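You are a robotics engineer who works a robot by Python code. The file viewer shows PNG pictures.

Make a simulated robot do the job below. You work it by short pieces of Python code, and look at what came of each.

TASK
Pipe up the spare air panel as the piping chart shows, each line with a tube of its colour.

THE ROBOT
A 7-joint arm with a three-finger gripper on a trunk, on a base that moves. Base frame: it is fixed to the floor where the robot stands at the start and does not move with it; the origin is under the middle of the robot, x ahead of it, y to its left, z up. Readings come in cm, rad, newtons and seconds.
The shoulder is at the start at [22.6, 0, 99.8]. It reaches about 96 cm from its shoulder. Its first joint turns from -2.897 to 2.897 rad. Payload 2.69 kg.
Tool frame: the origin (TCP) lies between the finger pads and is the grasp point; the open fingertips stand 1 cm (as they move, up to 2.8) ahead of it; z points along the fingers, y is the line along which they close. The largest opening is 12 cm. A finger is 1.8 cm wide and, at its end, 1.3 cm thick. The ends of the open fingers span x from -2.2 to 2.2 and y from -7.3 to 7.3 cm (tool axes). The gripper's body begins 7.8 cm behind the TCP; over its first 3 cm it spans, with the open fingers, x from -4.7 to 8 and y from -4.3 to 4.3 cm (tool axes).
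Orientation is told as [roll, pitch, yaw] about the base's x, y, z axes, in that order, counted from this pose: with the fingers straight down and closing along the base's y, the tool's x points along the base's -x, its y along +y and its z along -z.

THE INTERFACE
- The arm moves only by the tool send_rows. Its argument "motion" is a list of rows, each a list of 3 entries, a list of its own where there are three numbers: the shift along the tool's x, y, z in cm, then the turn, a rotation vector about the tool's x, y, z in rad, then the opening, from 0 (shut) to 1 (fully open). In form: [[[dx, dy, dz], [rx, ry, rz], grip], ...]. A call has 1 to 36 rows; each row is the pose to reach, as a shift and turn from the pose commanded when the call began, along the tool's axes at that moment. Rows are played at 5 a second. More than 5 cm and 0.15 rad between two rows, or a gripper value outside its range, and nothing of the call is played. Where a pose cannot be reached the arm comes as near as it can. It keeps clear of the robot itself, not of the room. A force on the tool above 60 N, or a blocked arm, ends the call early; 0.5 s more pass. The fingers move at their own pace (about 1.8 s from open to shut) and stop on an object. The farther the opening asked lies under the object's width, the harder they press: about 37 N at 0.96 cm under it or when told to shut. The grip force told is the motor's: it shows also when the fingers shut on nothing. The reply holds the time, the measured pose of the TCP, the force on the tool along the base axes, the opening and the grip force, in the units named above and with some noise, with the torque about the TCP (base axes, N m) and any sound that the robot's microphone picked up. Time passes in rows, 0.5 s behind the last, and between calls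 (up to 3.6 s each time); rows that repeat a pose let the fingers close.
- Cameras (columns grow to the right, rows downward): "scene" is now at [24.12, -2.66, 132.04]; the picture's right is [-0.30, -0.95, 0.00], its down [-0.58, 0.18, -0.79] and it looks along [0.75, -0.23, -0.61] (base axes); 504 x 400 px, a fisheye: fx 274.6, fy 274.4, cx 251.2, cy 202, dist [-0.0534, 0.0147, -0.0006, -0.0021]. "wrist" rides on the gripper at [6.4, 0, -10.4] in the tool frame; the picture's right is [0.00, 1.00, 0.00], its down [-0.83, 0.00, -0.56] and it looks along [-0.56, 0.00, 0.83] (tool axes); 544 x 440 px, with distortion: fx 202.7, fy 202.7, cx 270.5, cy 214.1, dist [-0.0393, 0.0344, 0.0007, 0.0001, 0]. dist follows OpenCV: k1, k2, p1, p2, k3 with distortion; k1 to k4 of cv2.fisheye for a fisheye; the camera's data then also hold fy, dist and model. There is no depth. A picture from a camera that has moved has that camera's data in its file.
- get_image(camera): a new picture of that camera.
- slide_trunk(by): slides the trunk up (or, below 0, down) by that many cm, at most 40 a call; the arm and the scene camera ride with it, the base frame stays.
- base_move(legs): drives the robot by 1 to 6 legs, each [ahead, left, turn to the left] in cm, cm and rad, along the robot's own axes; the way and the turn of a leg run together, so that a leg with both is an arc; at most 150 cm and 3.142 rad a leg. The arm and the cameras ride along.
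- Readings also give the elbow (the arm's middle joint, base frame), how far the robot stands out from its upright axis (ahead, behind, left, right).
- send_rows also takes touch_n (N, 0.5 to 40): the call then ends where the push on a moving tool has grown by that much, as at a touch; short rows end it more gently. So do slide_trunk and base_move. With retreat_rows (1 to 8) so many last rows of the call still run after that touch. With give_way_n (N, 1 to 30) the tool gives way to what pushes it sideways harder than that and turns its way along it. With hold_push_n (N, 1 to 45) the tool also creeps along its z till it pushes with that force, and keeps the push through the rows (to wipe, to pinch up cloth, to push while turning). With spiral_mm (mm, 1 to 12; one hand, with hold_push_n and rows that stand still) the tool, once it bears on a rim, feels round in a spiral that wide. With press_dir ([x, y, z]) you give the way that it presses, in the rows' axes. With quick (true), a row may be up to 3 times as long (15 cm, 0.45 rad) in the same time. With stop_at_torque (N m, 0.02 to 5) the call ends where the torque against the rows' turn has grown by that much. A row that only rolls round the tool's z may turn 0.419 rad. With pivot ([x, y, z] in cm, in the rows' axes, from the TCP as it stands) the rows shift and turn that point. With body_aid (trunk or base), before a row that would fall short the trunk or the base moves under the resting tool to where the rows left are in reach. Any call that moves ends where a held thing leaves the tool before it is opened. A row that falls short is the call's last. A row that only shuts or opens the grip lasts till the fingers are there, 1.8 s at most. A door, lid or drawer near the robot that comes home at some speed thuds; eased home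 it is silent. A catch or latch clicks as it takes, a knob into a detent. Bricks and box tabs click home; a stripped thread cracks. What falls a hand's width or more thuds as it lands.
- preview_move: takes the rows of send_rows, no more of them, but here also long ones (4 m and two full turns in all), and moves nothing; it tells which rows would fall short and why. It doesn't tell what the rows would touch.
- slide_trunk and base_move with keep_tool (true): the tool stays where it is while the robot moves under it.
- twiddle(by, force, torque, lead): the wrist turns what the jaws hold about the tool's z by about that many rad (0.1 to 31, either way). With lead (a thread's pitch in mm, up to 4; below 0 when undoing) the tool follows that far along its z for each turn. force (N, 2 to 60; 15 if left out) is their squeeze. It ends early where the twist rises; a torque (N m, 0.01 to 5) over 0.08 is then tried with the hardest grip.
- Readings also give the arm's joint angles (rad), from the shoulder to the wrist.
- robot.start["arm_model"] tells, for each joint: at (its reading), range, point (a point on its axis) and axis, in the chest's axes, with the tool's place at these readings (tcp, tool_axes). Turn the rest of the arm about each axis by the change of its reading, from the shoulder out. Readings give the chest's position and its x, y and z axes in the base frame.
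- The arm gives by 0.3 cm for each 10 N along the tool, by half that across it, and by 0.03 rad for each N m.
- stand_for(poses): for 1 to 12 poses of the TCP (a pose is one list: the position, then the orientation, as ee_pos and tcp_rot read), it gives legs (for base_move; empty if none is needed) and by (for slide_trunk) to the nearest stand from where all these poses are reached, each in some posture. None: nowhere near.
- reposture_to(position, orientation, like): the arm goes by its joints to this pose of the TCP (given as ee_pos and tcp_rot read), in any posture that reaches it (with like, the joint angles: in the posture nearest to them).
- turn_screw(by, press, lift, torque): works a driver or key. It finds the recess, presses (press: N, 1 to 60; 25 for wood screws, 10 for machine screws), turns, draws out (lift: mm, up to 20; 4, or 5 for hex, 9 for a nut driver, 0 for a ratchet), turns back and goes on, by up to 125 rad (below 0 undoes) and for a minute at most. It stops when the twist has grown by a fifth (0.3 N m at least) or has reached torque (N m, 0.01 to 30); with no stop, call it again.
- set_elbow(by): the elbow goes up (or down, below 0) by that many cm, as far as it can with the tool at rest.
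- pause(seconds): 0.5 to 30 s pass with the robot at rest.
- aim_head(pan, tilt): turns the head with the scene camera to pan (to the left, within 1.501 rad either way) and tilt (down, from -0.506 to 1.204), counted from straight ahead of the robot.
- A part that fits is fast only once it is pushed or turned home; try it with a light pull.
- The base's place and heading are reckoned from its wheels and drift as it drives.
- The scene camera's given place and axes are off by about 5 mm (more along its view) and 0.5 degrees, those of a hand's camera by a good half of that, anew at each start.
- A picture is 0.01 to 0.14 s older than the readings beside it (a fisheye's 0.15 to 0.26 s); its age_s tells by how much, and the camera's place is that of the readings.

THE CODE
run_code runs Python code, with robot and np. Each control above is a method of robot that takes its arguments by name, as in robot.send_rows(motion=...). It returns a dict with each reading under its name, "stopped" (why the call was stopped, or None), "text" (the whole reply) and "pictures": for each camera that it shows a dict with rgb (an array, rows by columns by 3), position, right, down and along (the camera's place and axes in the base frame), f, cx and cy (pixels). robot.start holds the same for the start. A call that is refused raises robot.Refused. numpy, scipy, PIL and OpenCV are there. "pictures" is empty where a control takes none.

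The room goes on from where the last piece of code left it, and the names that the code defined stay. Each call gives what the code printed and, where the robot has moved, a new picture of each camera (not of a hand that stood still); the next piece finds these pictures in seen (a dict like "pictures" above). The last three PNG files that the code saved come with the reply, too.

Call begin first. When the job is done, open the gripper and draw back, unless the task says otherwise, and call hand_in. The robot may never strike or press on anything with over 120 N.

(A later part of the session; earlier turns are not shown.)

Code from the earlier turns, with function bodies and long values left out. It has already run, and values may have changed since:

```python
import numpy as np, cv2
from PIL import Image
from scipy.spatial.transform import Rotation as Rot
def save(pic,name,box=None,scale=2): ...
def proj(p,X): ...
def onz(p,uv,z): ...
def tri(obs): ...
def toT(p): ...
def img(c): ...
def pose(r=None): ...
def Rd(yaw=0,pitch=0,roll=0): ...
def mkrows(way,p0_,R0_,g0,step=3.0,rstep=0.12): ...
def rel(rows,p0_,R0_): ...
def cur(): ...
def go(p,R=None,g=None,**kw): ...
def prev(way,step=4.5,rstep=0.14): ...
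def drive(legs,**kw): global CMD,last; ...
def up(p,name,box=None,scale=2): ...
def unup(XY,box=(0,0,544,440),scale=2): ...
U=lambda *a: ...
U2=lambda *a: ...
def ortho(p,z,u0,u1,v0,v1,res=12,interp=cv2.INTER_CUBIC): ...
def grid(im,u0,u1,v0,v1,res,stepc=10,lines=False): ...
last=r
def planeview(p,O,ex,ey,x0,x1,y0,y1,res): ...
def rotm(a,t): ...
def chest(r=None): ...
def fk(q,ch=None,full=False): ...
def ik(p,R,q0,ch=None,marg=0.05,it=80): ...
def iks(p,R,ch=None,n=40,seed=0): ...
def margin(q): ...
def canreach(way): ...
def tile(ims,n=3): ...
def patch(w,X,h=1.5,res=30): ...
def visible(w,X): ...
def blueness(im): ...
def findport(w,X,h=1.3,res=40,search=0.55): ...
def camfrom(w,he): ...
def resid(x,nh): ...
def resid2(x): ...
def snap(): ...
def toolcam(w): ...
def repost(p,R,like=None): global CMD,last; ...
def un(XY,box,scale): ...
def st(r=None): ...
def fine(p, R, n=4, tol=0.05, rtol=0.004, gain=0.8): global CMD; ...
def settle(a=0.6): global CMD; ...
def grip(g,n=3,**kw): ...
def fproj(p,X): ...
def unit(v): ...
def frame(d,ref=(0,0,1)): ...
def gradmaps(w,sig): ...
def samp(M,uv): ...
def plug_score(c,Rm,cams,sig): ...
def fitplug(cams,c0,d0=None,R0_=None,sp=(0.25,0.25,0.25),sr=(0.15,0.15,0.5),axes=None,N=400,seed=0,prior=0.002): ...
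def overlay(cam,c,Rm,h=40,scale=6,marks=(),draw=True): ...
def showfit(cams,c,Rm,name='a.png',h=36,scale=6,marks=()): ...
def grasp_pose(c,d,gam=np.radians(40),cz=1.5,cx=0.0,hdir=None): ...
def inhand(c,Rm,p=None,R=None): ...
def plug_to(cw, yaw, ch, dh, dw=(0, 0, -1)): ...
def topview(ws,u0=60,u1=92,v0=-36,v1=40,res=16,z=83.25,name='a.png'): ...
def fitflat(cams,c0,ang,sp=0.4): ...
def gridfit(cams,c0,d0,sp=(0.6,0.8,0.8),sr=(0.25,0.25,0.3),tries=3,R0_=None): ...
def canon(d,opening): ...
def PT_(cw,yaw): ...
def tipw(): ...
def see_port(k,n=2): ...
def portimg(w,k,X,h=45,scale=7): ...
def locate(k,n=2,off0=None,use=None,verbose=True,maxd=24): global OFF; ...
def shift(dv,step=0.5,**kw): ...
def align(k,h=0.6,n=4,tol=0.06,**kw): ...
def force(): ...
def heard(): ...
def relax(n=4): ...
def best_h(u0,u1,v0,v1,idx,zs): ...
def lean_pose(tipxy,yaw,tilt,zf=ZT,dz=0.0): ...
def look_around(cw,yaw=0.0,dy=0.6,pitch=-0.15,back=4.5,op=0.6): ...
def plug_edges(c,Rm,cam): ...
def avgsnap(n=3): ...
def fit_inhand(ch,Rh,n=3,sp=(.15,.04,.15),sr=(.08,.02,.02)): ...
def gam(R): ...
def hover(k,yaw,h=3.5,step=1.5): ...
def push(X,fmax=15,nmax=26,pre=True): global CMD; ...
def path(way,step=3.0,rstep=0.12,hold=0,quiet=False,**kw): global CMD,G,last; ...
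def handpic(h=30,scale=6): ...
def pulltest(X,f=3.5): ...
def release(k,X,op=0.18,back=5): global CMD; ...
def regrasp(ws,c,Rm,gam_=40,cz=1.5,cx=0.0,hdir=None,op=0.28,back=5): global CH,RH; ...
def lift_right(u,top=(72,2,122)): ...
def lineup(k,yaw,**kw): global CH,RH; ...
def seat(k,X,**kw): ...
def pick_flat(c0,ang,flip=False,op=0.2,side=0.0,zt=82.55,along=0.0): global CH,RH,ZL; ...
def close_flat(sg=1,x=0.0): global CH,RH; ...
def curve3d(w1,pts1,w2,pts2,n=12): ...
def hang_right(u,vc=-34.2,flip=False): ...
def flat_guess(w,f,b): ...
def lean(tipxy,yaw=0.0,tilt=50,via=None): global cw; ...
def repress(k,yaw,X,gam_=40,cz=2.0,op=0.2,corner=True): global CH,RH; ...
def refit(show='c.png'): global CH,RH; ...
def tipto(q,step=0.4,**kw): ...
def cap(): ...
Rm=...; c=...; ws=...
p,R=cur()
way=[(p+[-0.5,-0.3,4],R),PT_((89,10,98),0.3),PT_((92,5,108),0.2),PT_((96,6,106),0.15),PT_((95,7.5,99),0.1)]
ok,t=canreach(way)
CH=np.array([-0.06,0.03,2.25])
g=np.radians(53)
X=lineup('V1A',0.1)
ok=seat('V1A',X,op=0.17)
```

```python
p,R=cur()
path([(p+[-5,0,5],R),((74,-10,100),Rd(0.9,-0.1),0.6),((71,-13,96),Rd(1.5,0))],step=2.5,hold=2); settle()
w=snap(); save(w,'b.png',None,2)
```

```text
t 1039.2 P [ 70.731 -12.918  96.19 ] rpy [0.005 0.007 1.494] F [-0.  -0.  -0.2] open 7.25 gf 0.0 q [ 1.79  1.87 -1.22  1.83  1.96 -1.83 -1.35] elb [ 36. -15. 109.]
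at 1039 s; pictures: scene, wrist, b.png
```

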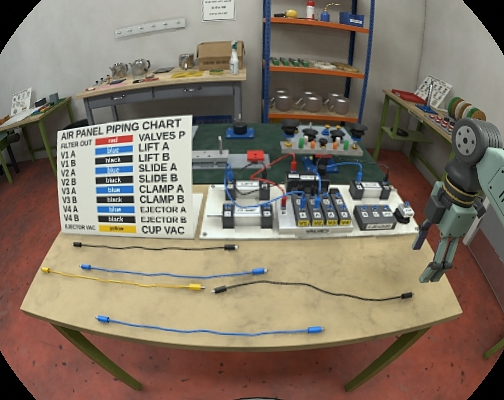

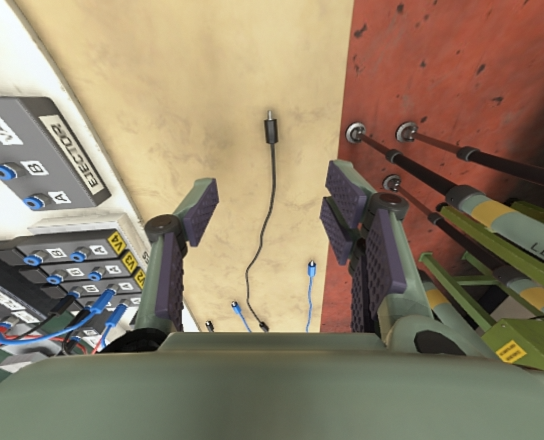

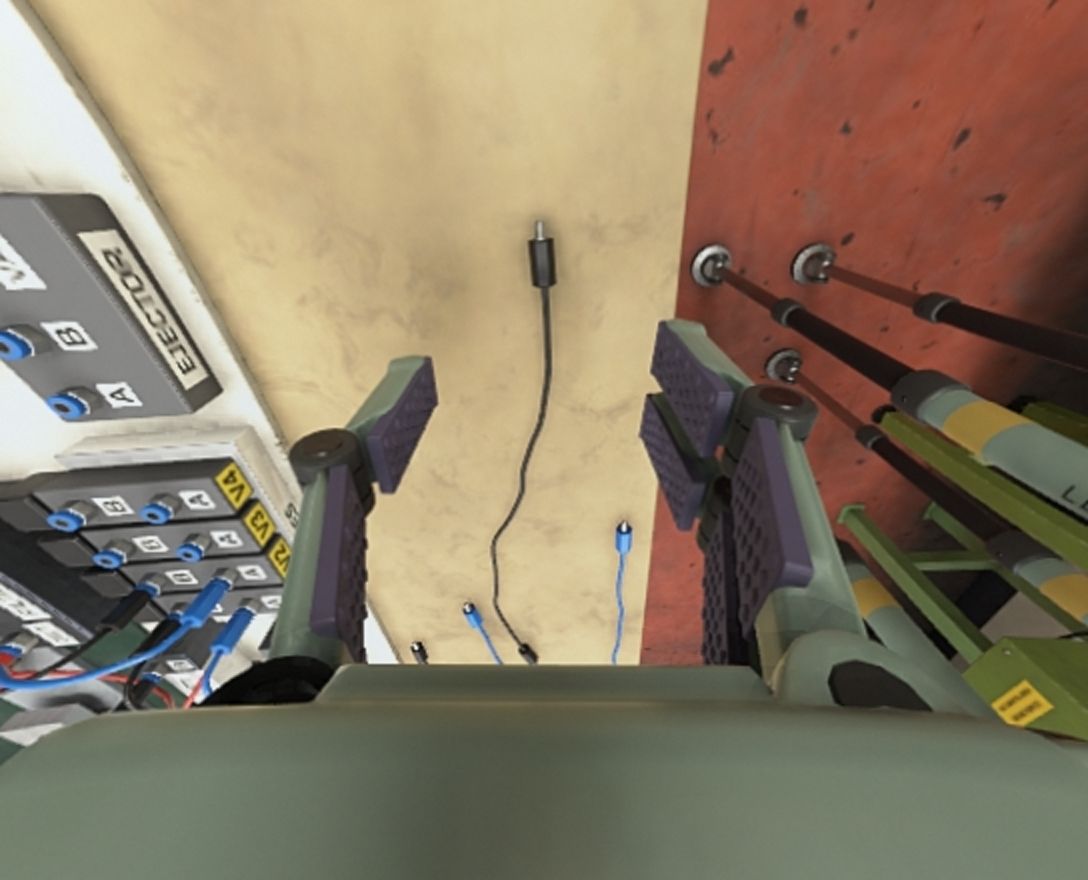

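```python
c0,ang=flat_guess(w,(270.3,120),(271.7,143))
res=pick_flat(c0,ang,op=0.2,along=0.0)
if res and 1.1<last['opening']<1.5:
    p,R=cur(); u=75.5
    path([(p+[0,0,2.7],R),((u,-22,87.5),Rd(1.57)),((u,-29,87.5),Rd(1.57))],step=1.5,quiet=True)
    ws,c,Rm=hang_right(u)
```

```text
guess [ 70.458 -14.488  83.2  ] -1.567107937062336
plug [ 70.429 -14.572  83.146] [ 0.036 -0.999 -0.001] 0.227
plug [ 70.479 -14.712  83.141] [ 0.024 -1.     0.003] 0.207
t 1044.5 P [ 70.485 -14.845  84.82 ] rpy [0.002 0.    1.597] F [ 0.3 -0.2  0.2] open 2.4 gf 0.0 q [ 1.83  1.69 -1.38  1.93  1.75 -1.7  -1.47] elb [ 35. -16. 103.]
   > stopped in row 13: the force on the tool changed by as much as was asked; the commanded pose now lies on the row's line, as far along as the tool got
down at [ 70.485 -14.845  84.82 ] expected [ 70.479 -14.712  84.77 ] touched True
t 1046.8 P [ 70.527 -14.871  84.8  ] rpy [ 0.    -0.001  1.596] F [-0.   0.1  0.1] open 1.4 gf 37.3 q [ 1.83  1.69 -1.38  1.93  1.75 -1.71 -1.47] elb [ 35. -16. 103.]
in hand [-0.138  0.036  1.658] [ 1.     0.012 -0.013] 0.197
t 1059.8 P [ 77.263 -34.598  85.95 ] rpy [0.    0.    2.069] F [ 0.2 -0.5 -0.2] open 8.35 gf 0.1 q [ 1.48  1.7  -1.45  1.01  1.62 -1.75 -2.53] elb [ 47. -16. 103.]
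hanging [ 75.742 -33.116  79.747] [ 0.027 -0.658 -0.753] [ 0.998  0.066 -0.022] 0.215
at 1060 s; pictures: scene, wrist, a.png, c.png
```

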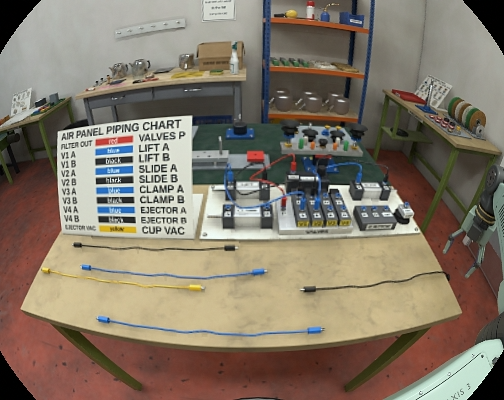

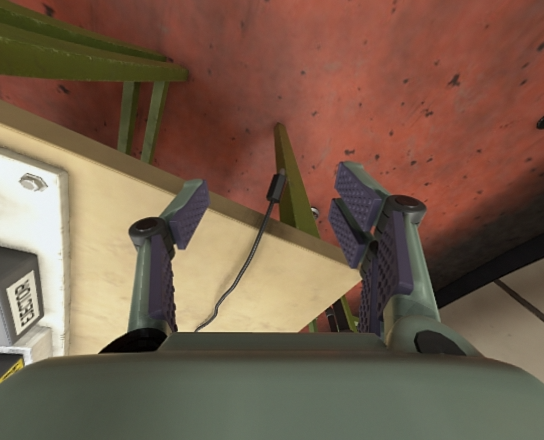

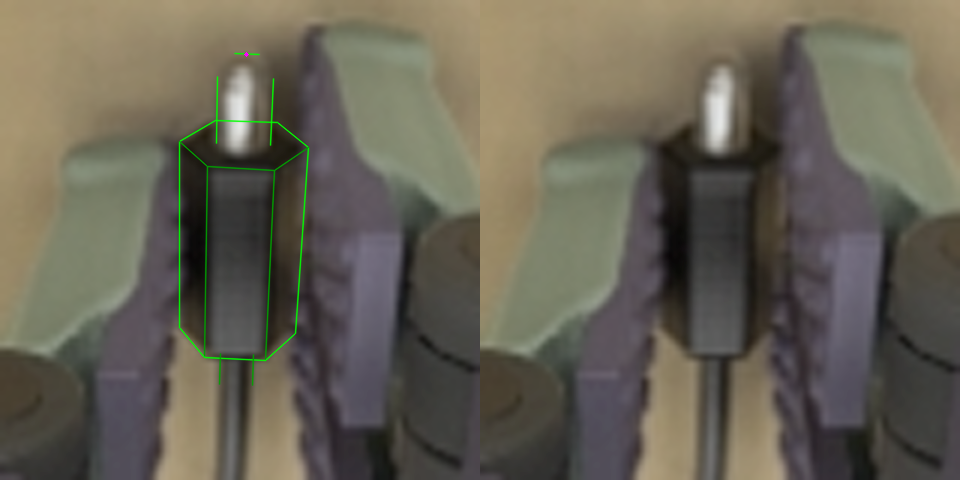

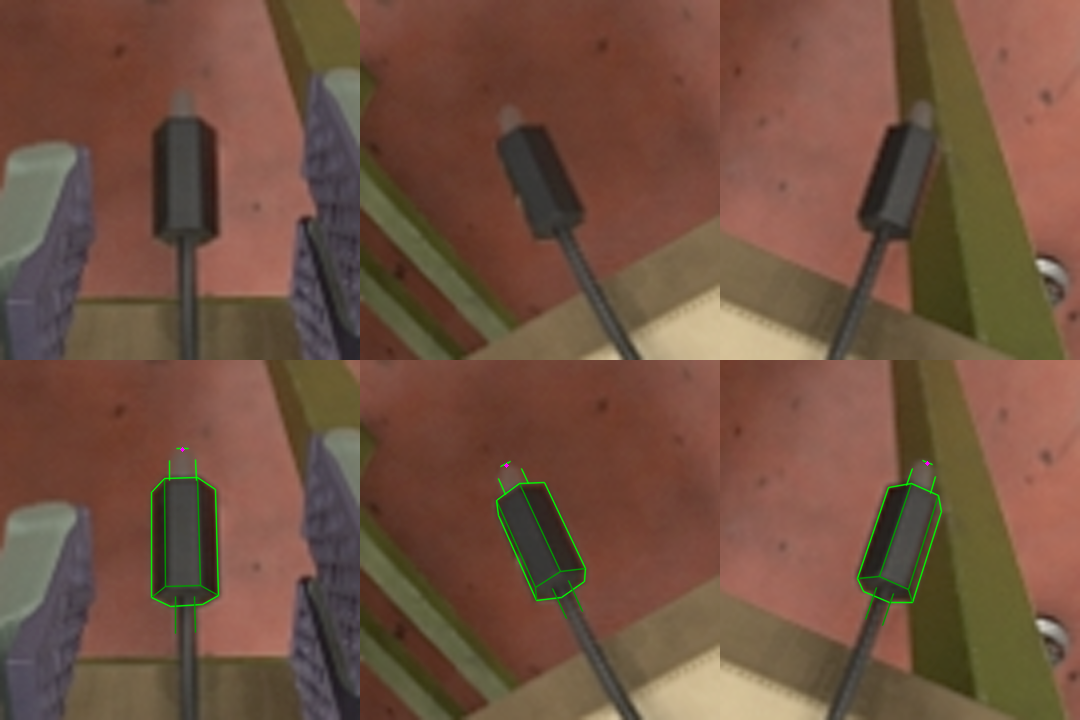

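```python
ok=regrasp(ws,c,Rm,gam_=40,cx=0.05,cz=1.75); print(ok)
if ok:
    p,R=cur()
    way=[(p+[0,-1,7],R),((u+1,-27,96),Rd(1.3,-0.2)),((u+1,-16,106),Rd(1.0,-0.2)),((75,-10,117),Rd(0.5,-0.2)),((75,-10,124.5),Rd(0.0,-0.3))]
    ok,t=canreach(way); print(t)
    if ok: path(way,step=1.6,rstep=0.07,hold=8)
    s=img('scene'); save(s,'b.png',(200,20,504,360),3)
```

```text
refit [ 75.764 -33.083  79.778] [0.022 0.033 0.031] [ 0.027 -0.655 -0.755] 0.244
t 1063.4 P [ 75.761 -33.01   81.54 ] rpy [0.001 0.01  1.613] F [ 0.8 -0.1  0.6] open 3.4 gf 0.1 q [ 1.58  1.64 -1.48  1.21  1.6  -1.68 -1.98] elb [ 43. -16. 101.]
before closing [ 0.055 -0.002  1.763] [ 0.648 -0.001  0.762]
t 1065.0 P [ 75.757 -33.     81.55 ] rpy [-0.001  0.01   1.613] F [0.2 0.1 0.2] open 1.37 gf 36.8 q [ 1.58  1.64 -1.48  1.21  1.6  -1.68 -1.98] elb [ 43. -16. 101.]
in hand [0.032 0.026 1.868] 40.5 0.236
True
would fall short: row 11, 12, 13, 14, 15, 16, 17 (row 11: the arm would meet the robot's body; short by 0.4 cm and 0.017 rad; no clear posture reaches the last pose from here; it does with the tool turned by [-0.105, -0.244, 0.0] rad about the base axes; with body_aid the robot looks for a place from which the rows are in reach)
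at 1065 s; pictures: scene, wrist, a.png, b.png
```

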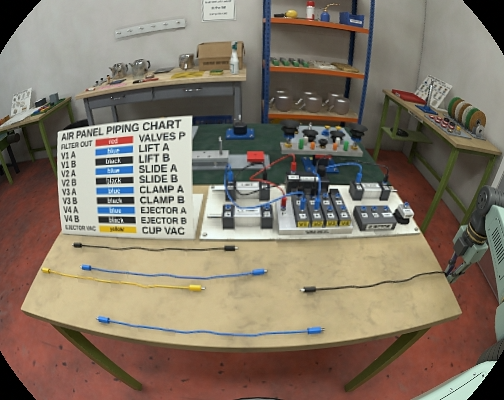

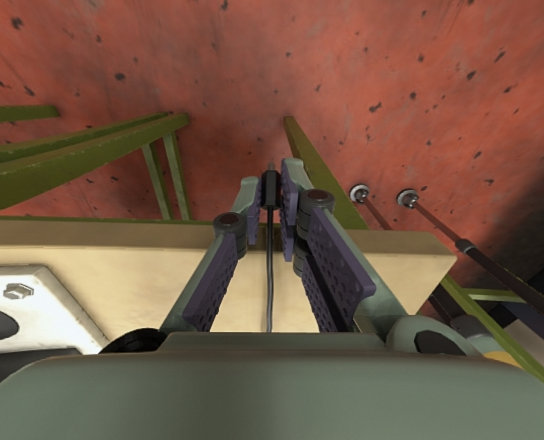

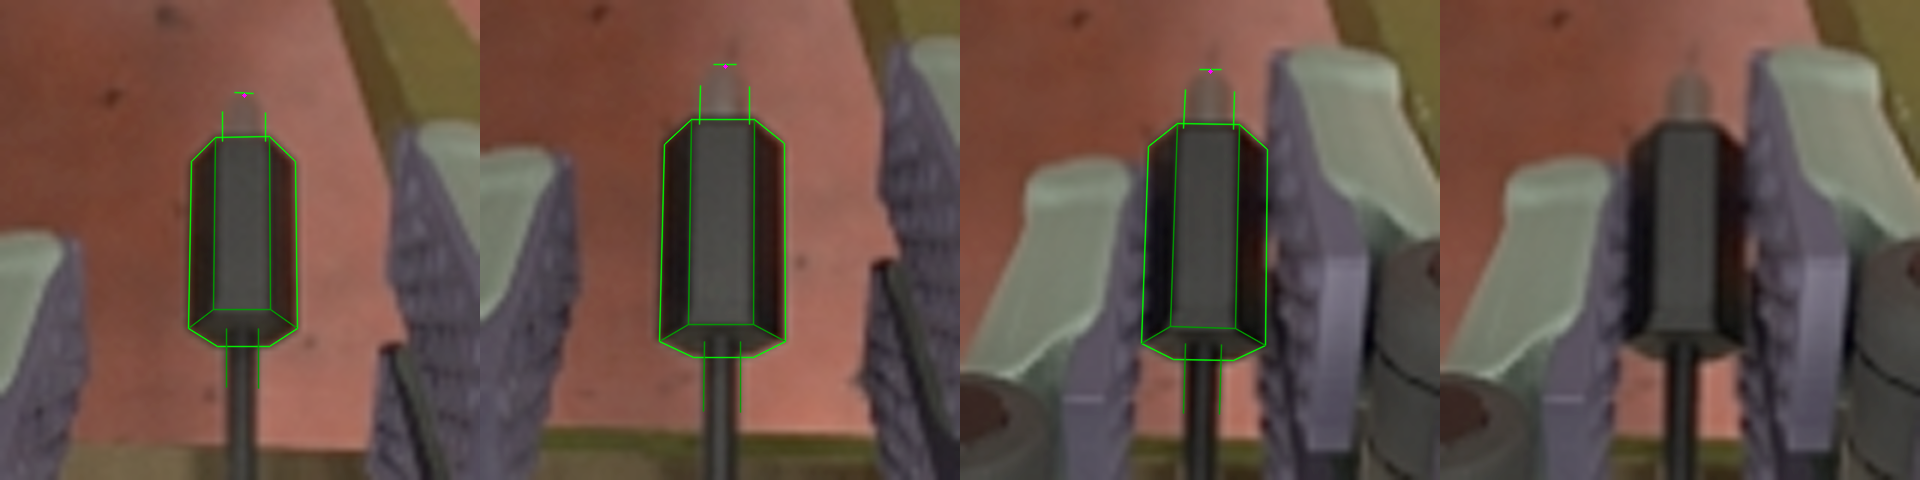

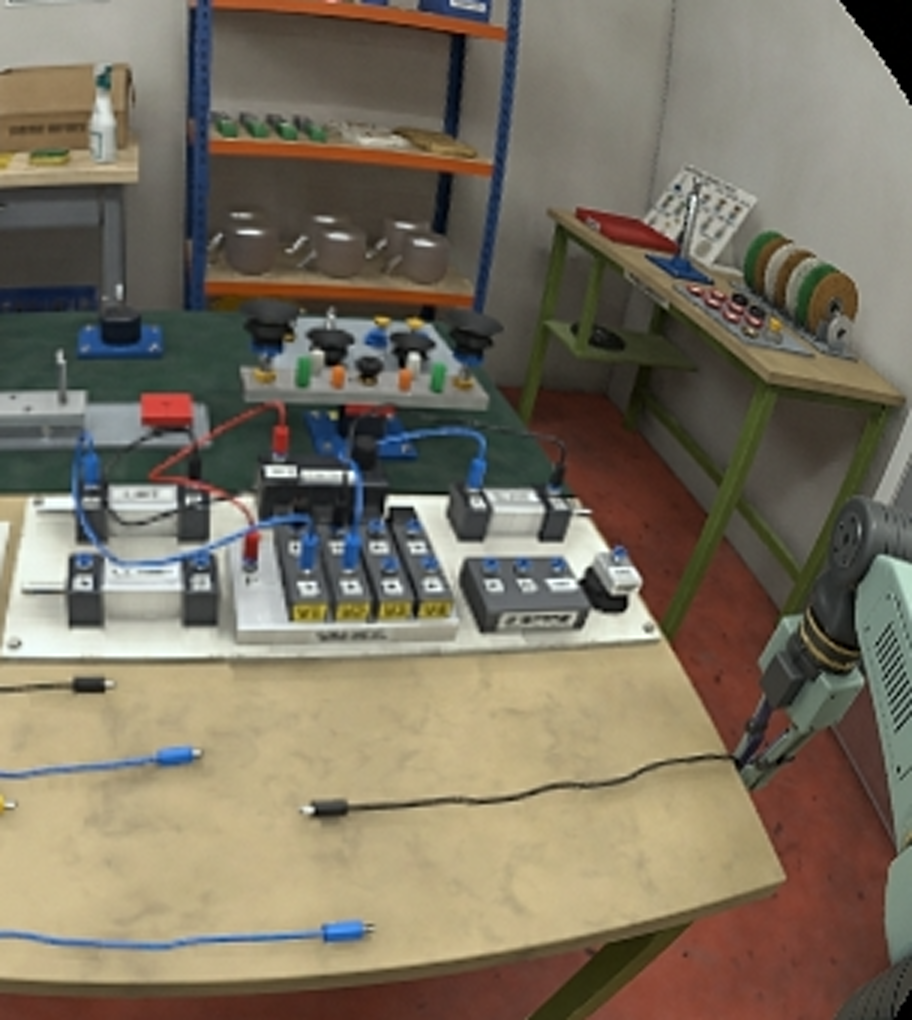

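```python
p,R=cur()
way=[(p+[0,-1,7],R),((u+1,-27,96),Rd(1.2,-0.3)),PT_((u+3,-15,105),0.5),PT_((78,-9,116),0.1),PT_((77,-8,123),-0.3)]
ok,t=canreach(way); print(t)
if ok: path(way,step=1.6,rstep=0.07,hold=8)
s=img('scene'); save(s,'b.png',(200,20,504,360),3)
```

```text
would fall short: row 16 (row 16: the arm would meet the robot's body; short by 2.5 cm and 0.14 rad; another posture of the arm reaches the last pose; with body_aid the robot looks for a place from which the rows are in reach)
at 1065 s; pictures: scene, wrist, b.png
```

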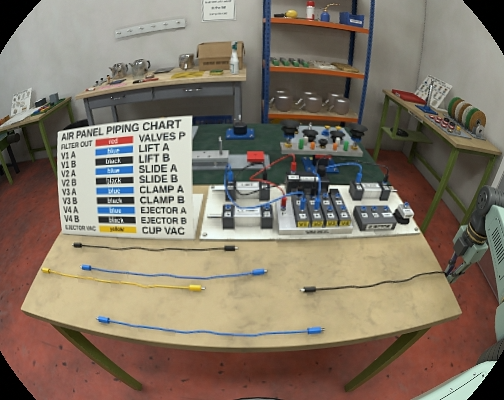

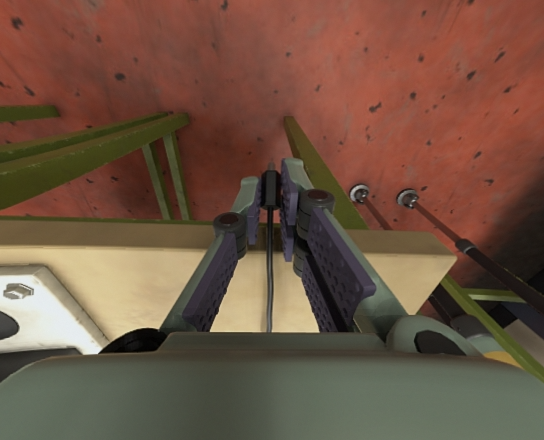

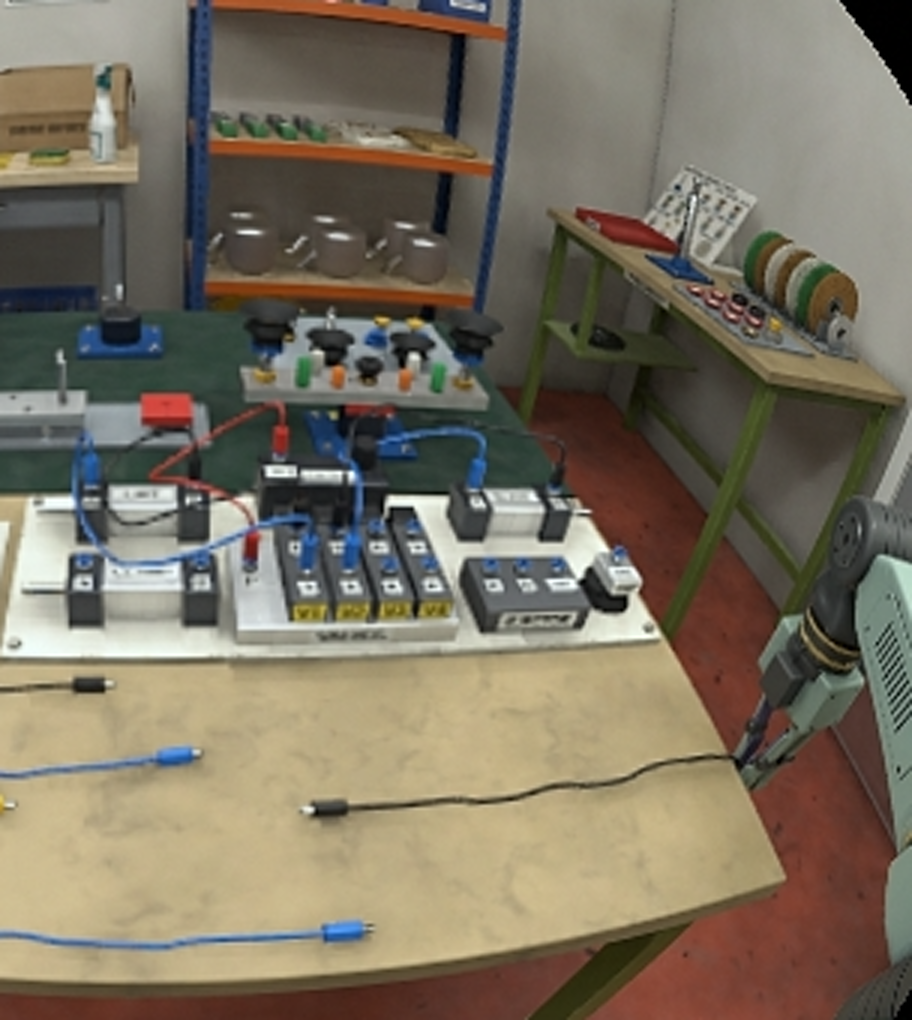

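```python
p,R=cur()
way=[(p+[0,-1,7],R),((u+1,-27,96),Rd(1.2,-0.3)),PT_((u+3,-15,105),0.5),PT_((78,-10,116),0.2),PT_((78,-11,123),0.1)]
ok,t=canreach(way); print(t)
if ok: path(way,step=1.6,rstep=0.07,hold=8)
s=img('scene'); save(s,'b.png',(200,20,504,360),3)
```

```text
would fall short: row 17 (row 17: the arm would meet the robot's body; short by 3.3 cm and 0.052 rad; another posture of the arm reaches the last pose; with body_aid the robot looks for a place from which the rows are in reach)
at 1065 s; pictures: scene, wrist, b.png
```

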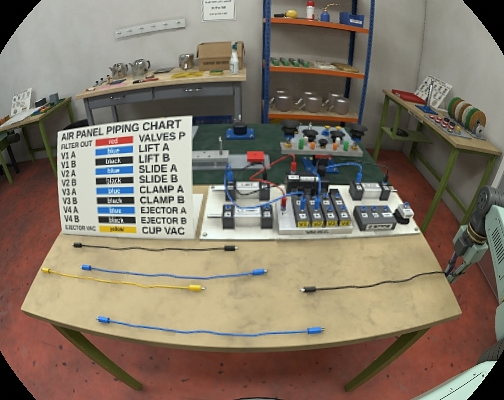

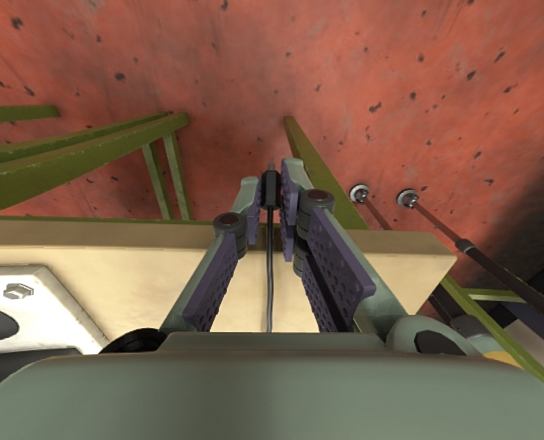

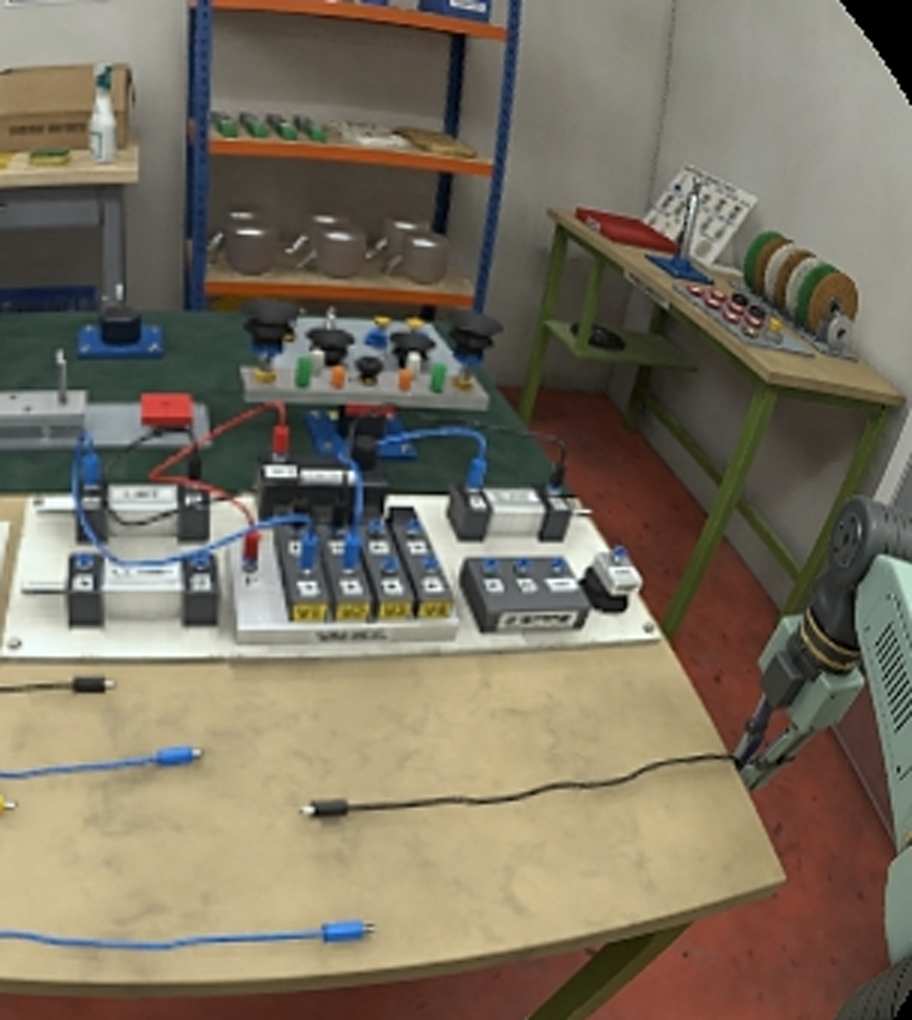

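```python
way=way[:-1]
ok,t=canreach(way); print(t)
if ok: path(way,step=1.6,rstep=0.07,hold=3)
for q,y in [((78,-11,123),0.1),((80,-10,123),0.0),((80,-8,123),-0.3),((78,-4,123),-0.3),((82,-8,123),-0.5)]:
    print(q,y,canreach([PT_(q,y)])[1][:90])
s=img('scene'); save(s,'b.png',(200,20,504,360),3)
```

```text
every row is in reach
t 1072.3 P [ 76.762 -10.168 117.4  ] rpy [-0.021 -0.704  0.213] F [-0.1  0.   0.1] open 1.37 gf 36.8 q [ 1.86  1.93 -0.85  1.66  2.14 -1.49 -0.08] elb [ 33. -13. 113.]
(78, -11, 123) 0.1 every row is in reach
(80, -10, 123) 0.0 every row is in reach
(80, -8, 123) -0.3 every row is in reach
(78, -4, 123) -0.3 every row is in reach
(82, -8, 123) -0.5 every row is in reach
at 1073 s; pictures: scene, wrist, b.png
```

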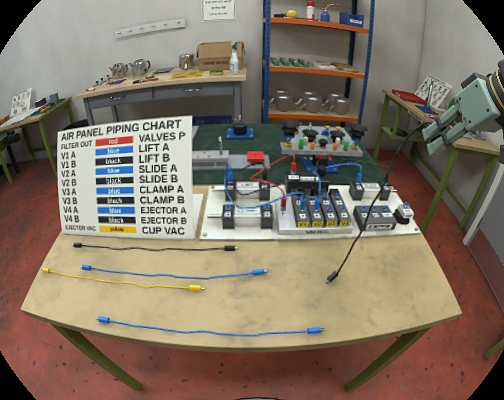

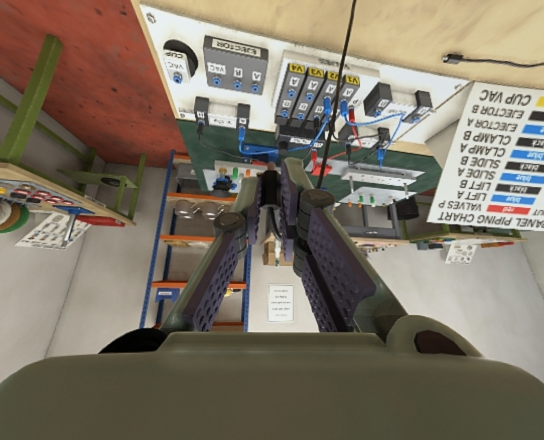

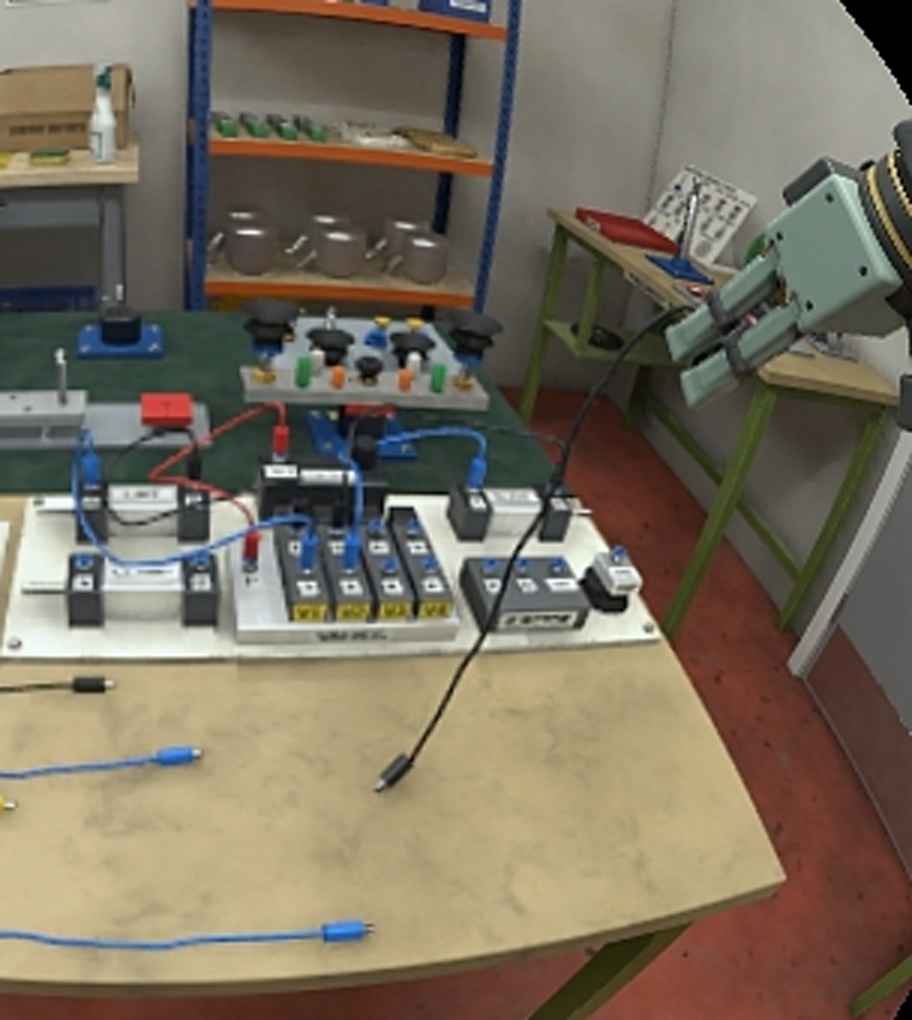

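```python
def PTt(cw,yaw,fwd=0,right=0):
    p,R=PT_(cw,yaw); h=np.array([np.cos(yaw),np.sin(yaw),0]); l=np.array([-h[1],h[0],0])
    Q=Rot.from_rotvec(l*fwd+h*right).as_matrix(); R2=Q@R
    return np.array(cw,float)-R2@CH,R2
q=(79,-8,124)
way=[PT_(q,0.1),PTt(q,0.1,0.3,0.1),PTt(q,0.1,0.1,0.45),PT_(q,0.1)]
ok,t=canreach(way); print(t)
ims=[]
if ok:
    for wp in way:
        path([wp],step=1.5,rstep=0.08,hold=8); ims.append(snap()['rgb'][0:330,120:420])
    Image.fromarray(np.concatenate(ims,1)).save('c.png')
s=img('scene'); save(s,'b.png',(200,20,504,360),3)
```

```text
would fall short: row 4, 5, 6 (row 4: the arm would meet the robot's body; short by 0.1 cm and 0.052 rad; another posture of the arm reaches the last pose; with body_aid the robot looks for a place from which the rows are in reach)
at 1073 s; pictures: scene, wrist, b.png
```

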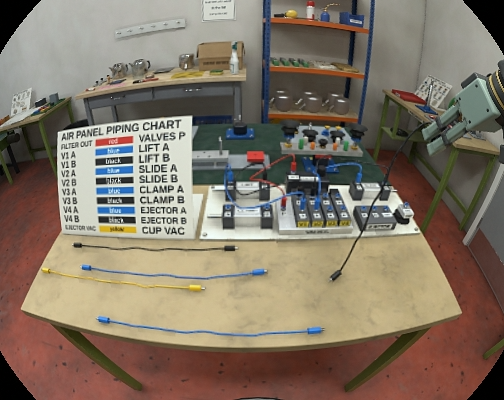

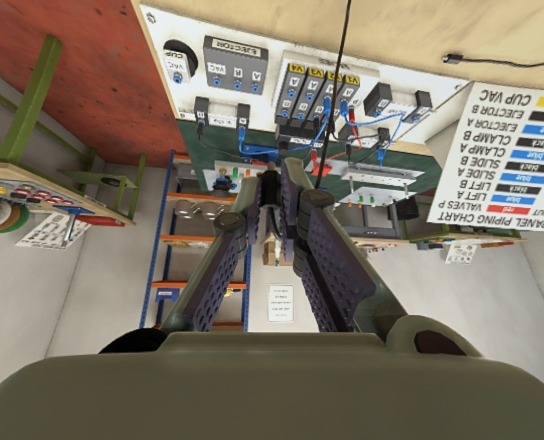

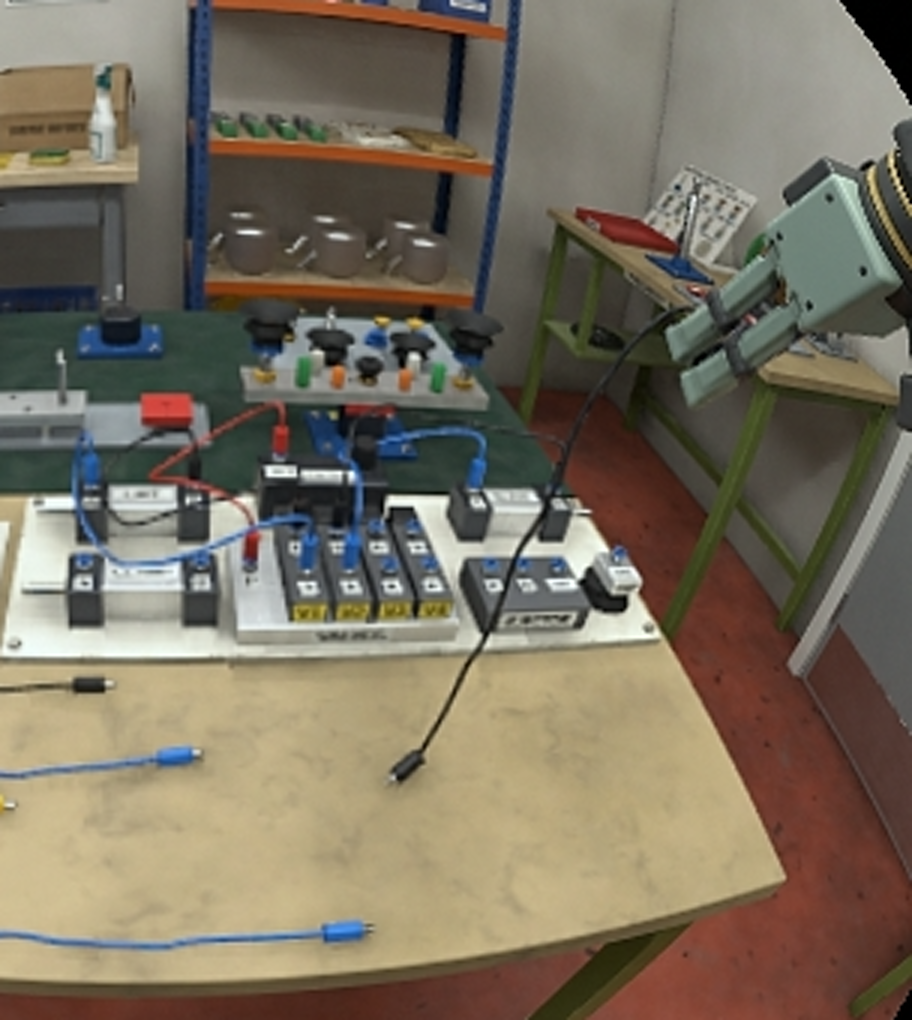

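```python
for q in [(79,-2,124),(80,3,124),(79,8,124)]:
    way=[PT_(q,0.1),PTt(q,0.1,0.25,0.2),PTt(q,0.1,0.05,0.45),PT_(q,0.1)]
    ok,t=canreach(way); print(q,t[:100])
    if ok: break
ims=[]
if ok:
    for wp in way:
        path([wp],step=1.5,rstep=0.08,hold=8); ims.append(snap()['rgb'][0:330,120:420])
    Image.fromarray(np.concatenate(ims,1)).save('c.png')
s=img('scene'); save(s,'b.png',(200,20,504,360),3)
```

```text
(79, -2, 124) would fall short: row 6 (row 6: the arm would meet the robot's body; short by 0.1 cm and 0.07 rad; a
(80, 3, 124) every row is in reach
t 1077.1 P [ 78.865   2.825 125.53 ] rpy [-0.017 -0.706  0.114] F [ 0.  -0.2 -0.2] open 1.37 gf 36.8 q [ 1.45  1.97 -0.55  1.65  1.88 -1.82  0.43] elb [ 46. -12. 115.]
t 1079.9 P [ 79.315   2.531 125.72 ] rpy [ 0.202 -0.455 -0.006] F [ 0.2  0.  -0.1] open 1.37 gf 36.9 q [ 1.32  2.03 -0.62  1.37  2.01 -2.01  0.47] elb [ 50. -10. 117.]
t 1082.4 P [ 79.166   2.31  125.3  ] rpy [ 0.526 -0.587 -0.219] F [-0.1 -0.3 -0.4] open 1.37 gf 36.5 q [ 1.42  1.87 -0.55  1.52  2.09 -1.78  0.6 ] elb [ 48. -13. 111.]
t 1085.3 P [ 78.991   2.833 125.54 ] rpy [-0.025 -0.713  0.116] F [ 0.   0.2 -0.4] open 1.37 gf 36.9 q [ 1.43  1.96 -0.54  1.66  1.86 -1.83  0.44] elb [ 47. -12. 114.]
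at 1085 s; pictures: scene, wrist, c.png, b.png
```

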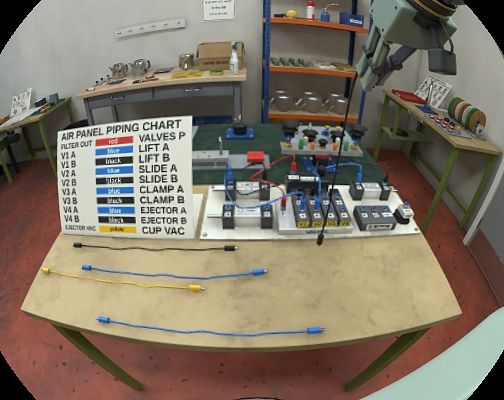

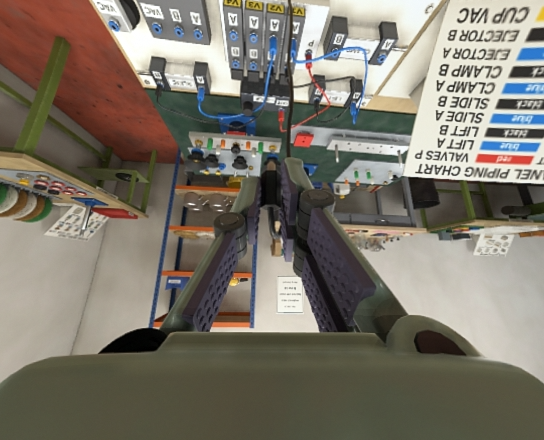

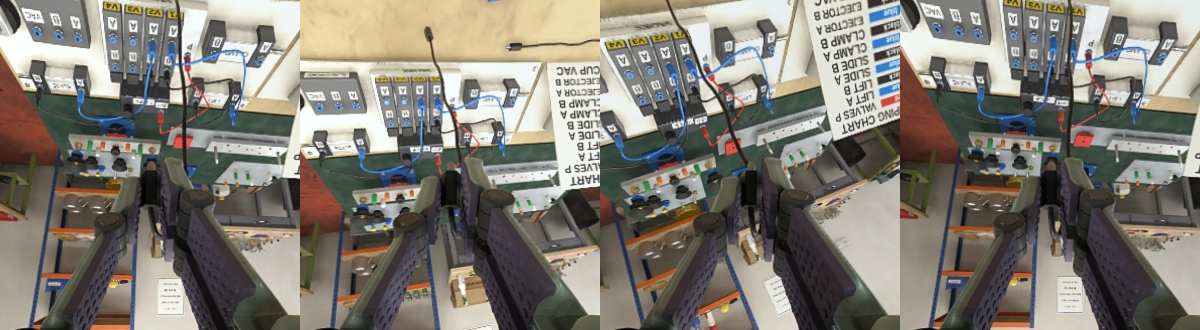

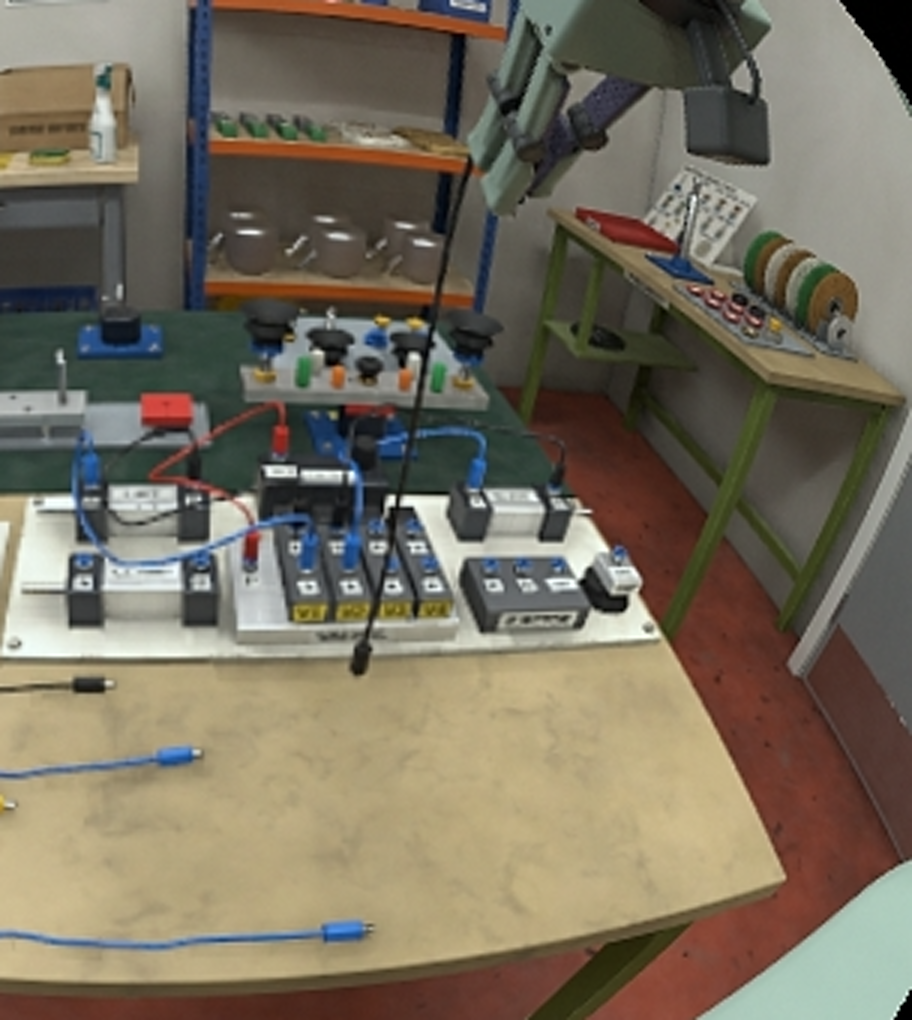

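```python
q=(79,3,124)
way=[PTt(q,0.3,0.0,0.45),PTt(q,0.4,-0.1,0.8),PT_(q,0.2)]
ok,t=canreach(way); print(t[:150]); ims=[]
if ok:
    path(way[:2],step=1.5,rstep=0.08,hold=15); ims.append(snap()['rgb'][0:330,120:420])
    path(way[2:],step=1.5,rstep=0.08,hold=5); ims.append(snap()['rgb'][0:330,120:420])
    Image.fromarray(np.concatenate(ims,1)).save('c.png')
for q2 in [(78,-14,122),(79,-12,122),(79,-9,122)]:
    way=[PT_(q2,0.1),PT_((q2[0],q2[1],115),0.1)]
    print(q2,canreach(way)[1][:100])
```

```text
every row is in reach
t 1090.8 P [ 78.418   1.54  124.9  ] rpy [ 0.974 -0.554 -0.212] F [ 0.1 -0.  -0.3] open 1.37 gf 37.2 q [ 1.35  1.67 -0.5   1.44  2.3  -1.73  0.55] elb [ 50. -15. 105.]
t 1094.1 P [ 78.079   2.718 125.54 ] rpy [-0.026 -0.712  0.218] F [ 0.1 -0.1 -0.4] open 1.37 gf 37.2 q [ 1.47  1.95 -0.54  1.64  1.93 -1.8   0.33] elb [ 46. -12. 114.]
(78, -14, 122) every row is in reach
(79, -12, 122) every row is in reach
(79, -9, 122) every row is in reach
at 1094 s; pictures: scene, wrist, c.png
```

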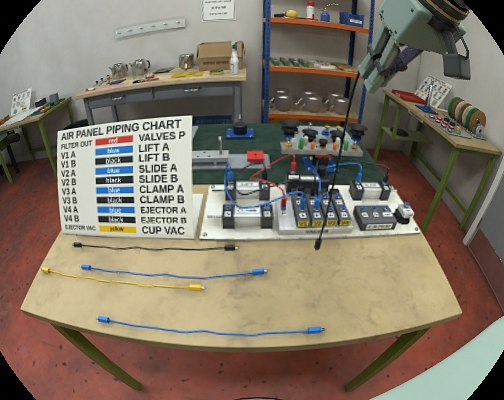

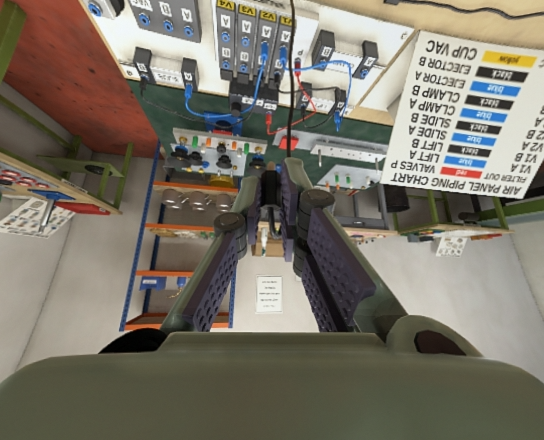

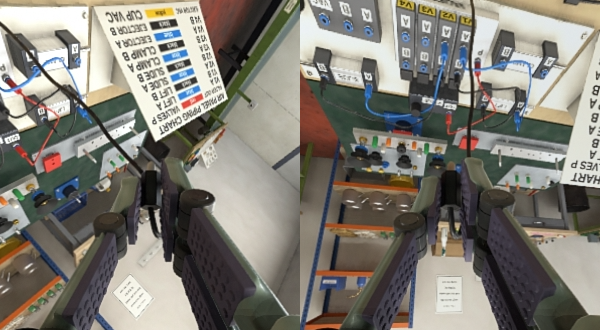

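```python
path([PT_((78,-14,122.5),0.1)],step=1.3,hold=10)
path([PT_((78,-14,115),0.1)],step=1.0,hold=2)
s1=img('scene')
way=[PT_((86,-8,110),0.0),PT_((96,-4,103),0.05)]
ok,t=canreach(way); print(t)
if ok: path(way,step=1.2,hold=3,touch_n=8)
s2=img('scene')
Image.fromarray(np.concatenate([cv2.resize(s['rgb'][100:320,270:490],None,fx=4,fy=4,interpolation=cv2.INTER_CUBIC) for s in(s1,s2)],1)).save('b.png')
```

```text
t 1099.0 P [ 76.844 -14.278 123.94 ] rpy [-0.025 -0.71   0.116] F [ 0.   0.  -0.3] open 1.37 gf 37.1 q [ 1.6   1.88 -0.62  1.39  1.84 -1.82 -0.02] elb [ 41. -14. 112.]
t 1101.1 P [ 76.939 -14.218 116.43 ] rpy [-0.025 -0.71   0.116] F [-0.3 -0.3 -0.6] open 1.37 gf 36.9 q [ 1.66  1.72 -0.66  1.62  1.8  -1.74  0.03] elb [ 39. -16. 106.]
every row is in reach
t 1111.5 P [ 95.074  -4.069 104.58 ] rpy [-0.027 -0.711  0.061] F [ 0.2  0.2 -0.2] open 1.37 gf 36.8 q [ 1.36  1.66 -1.    1.74  1.49 -1.46  0.34] elb [ 51. -15. 103.]
at 1112 s; pictures: scene, wrist, b.png
```

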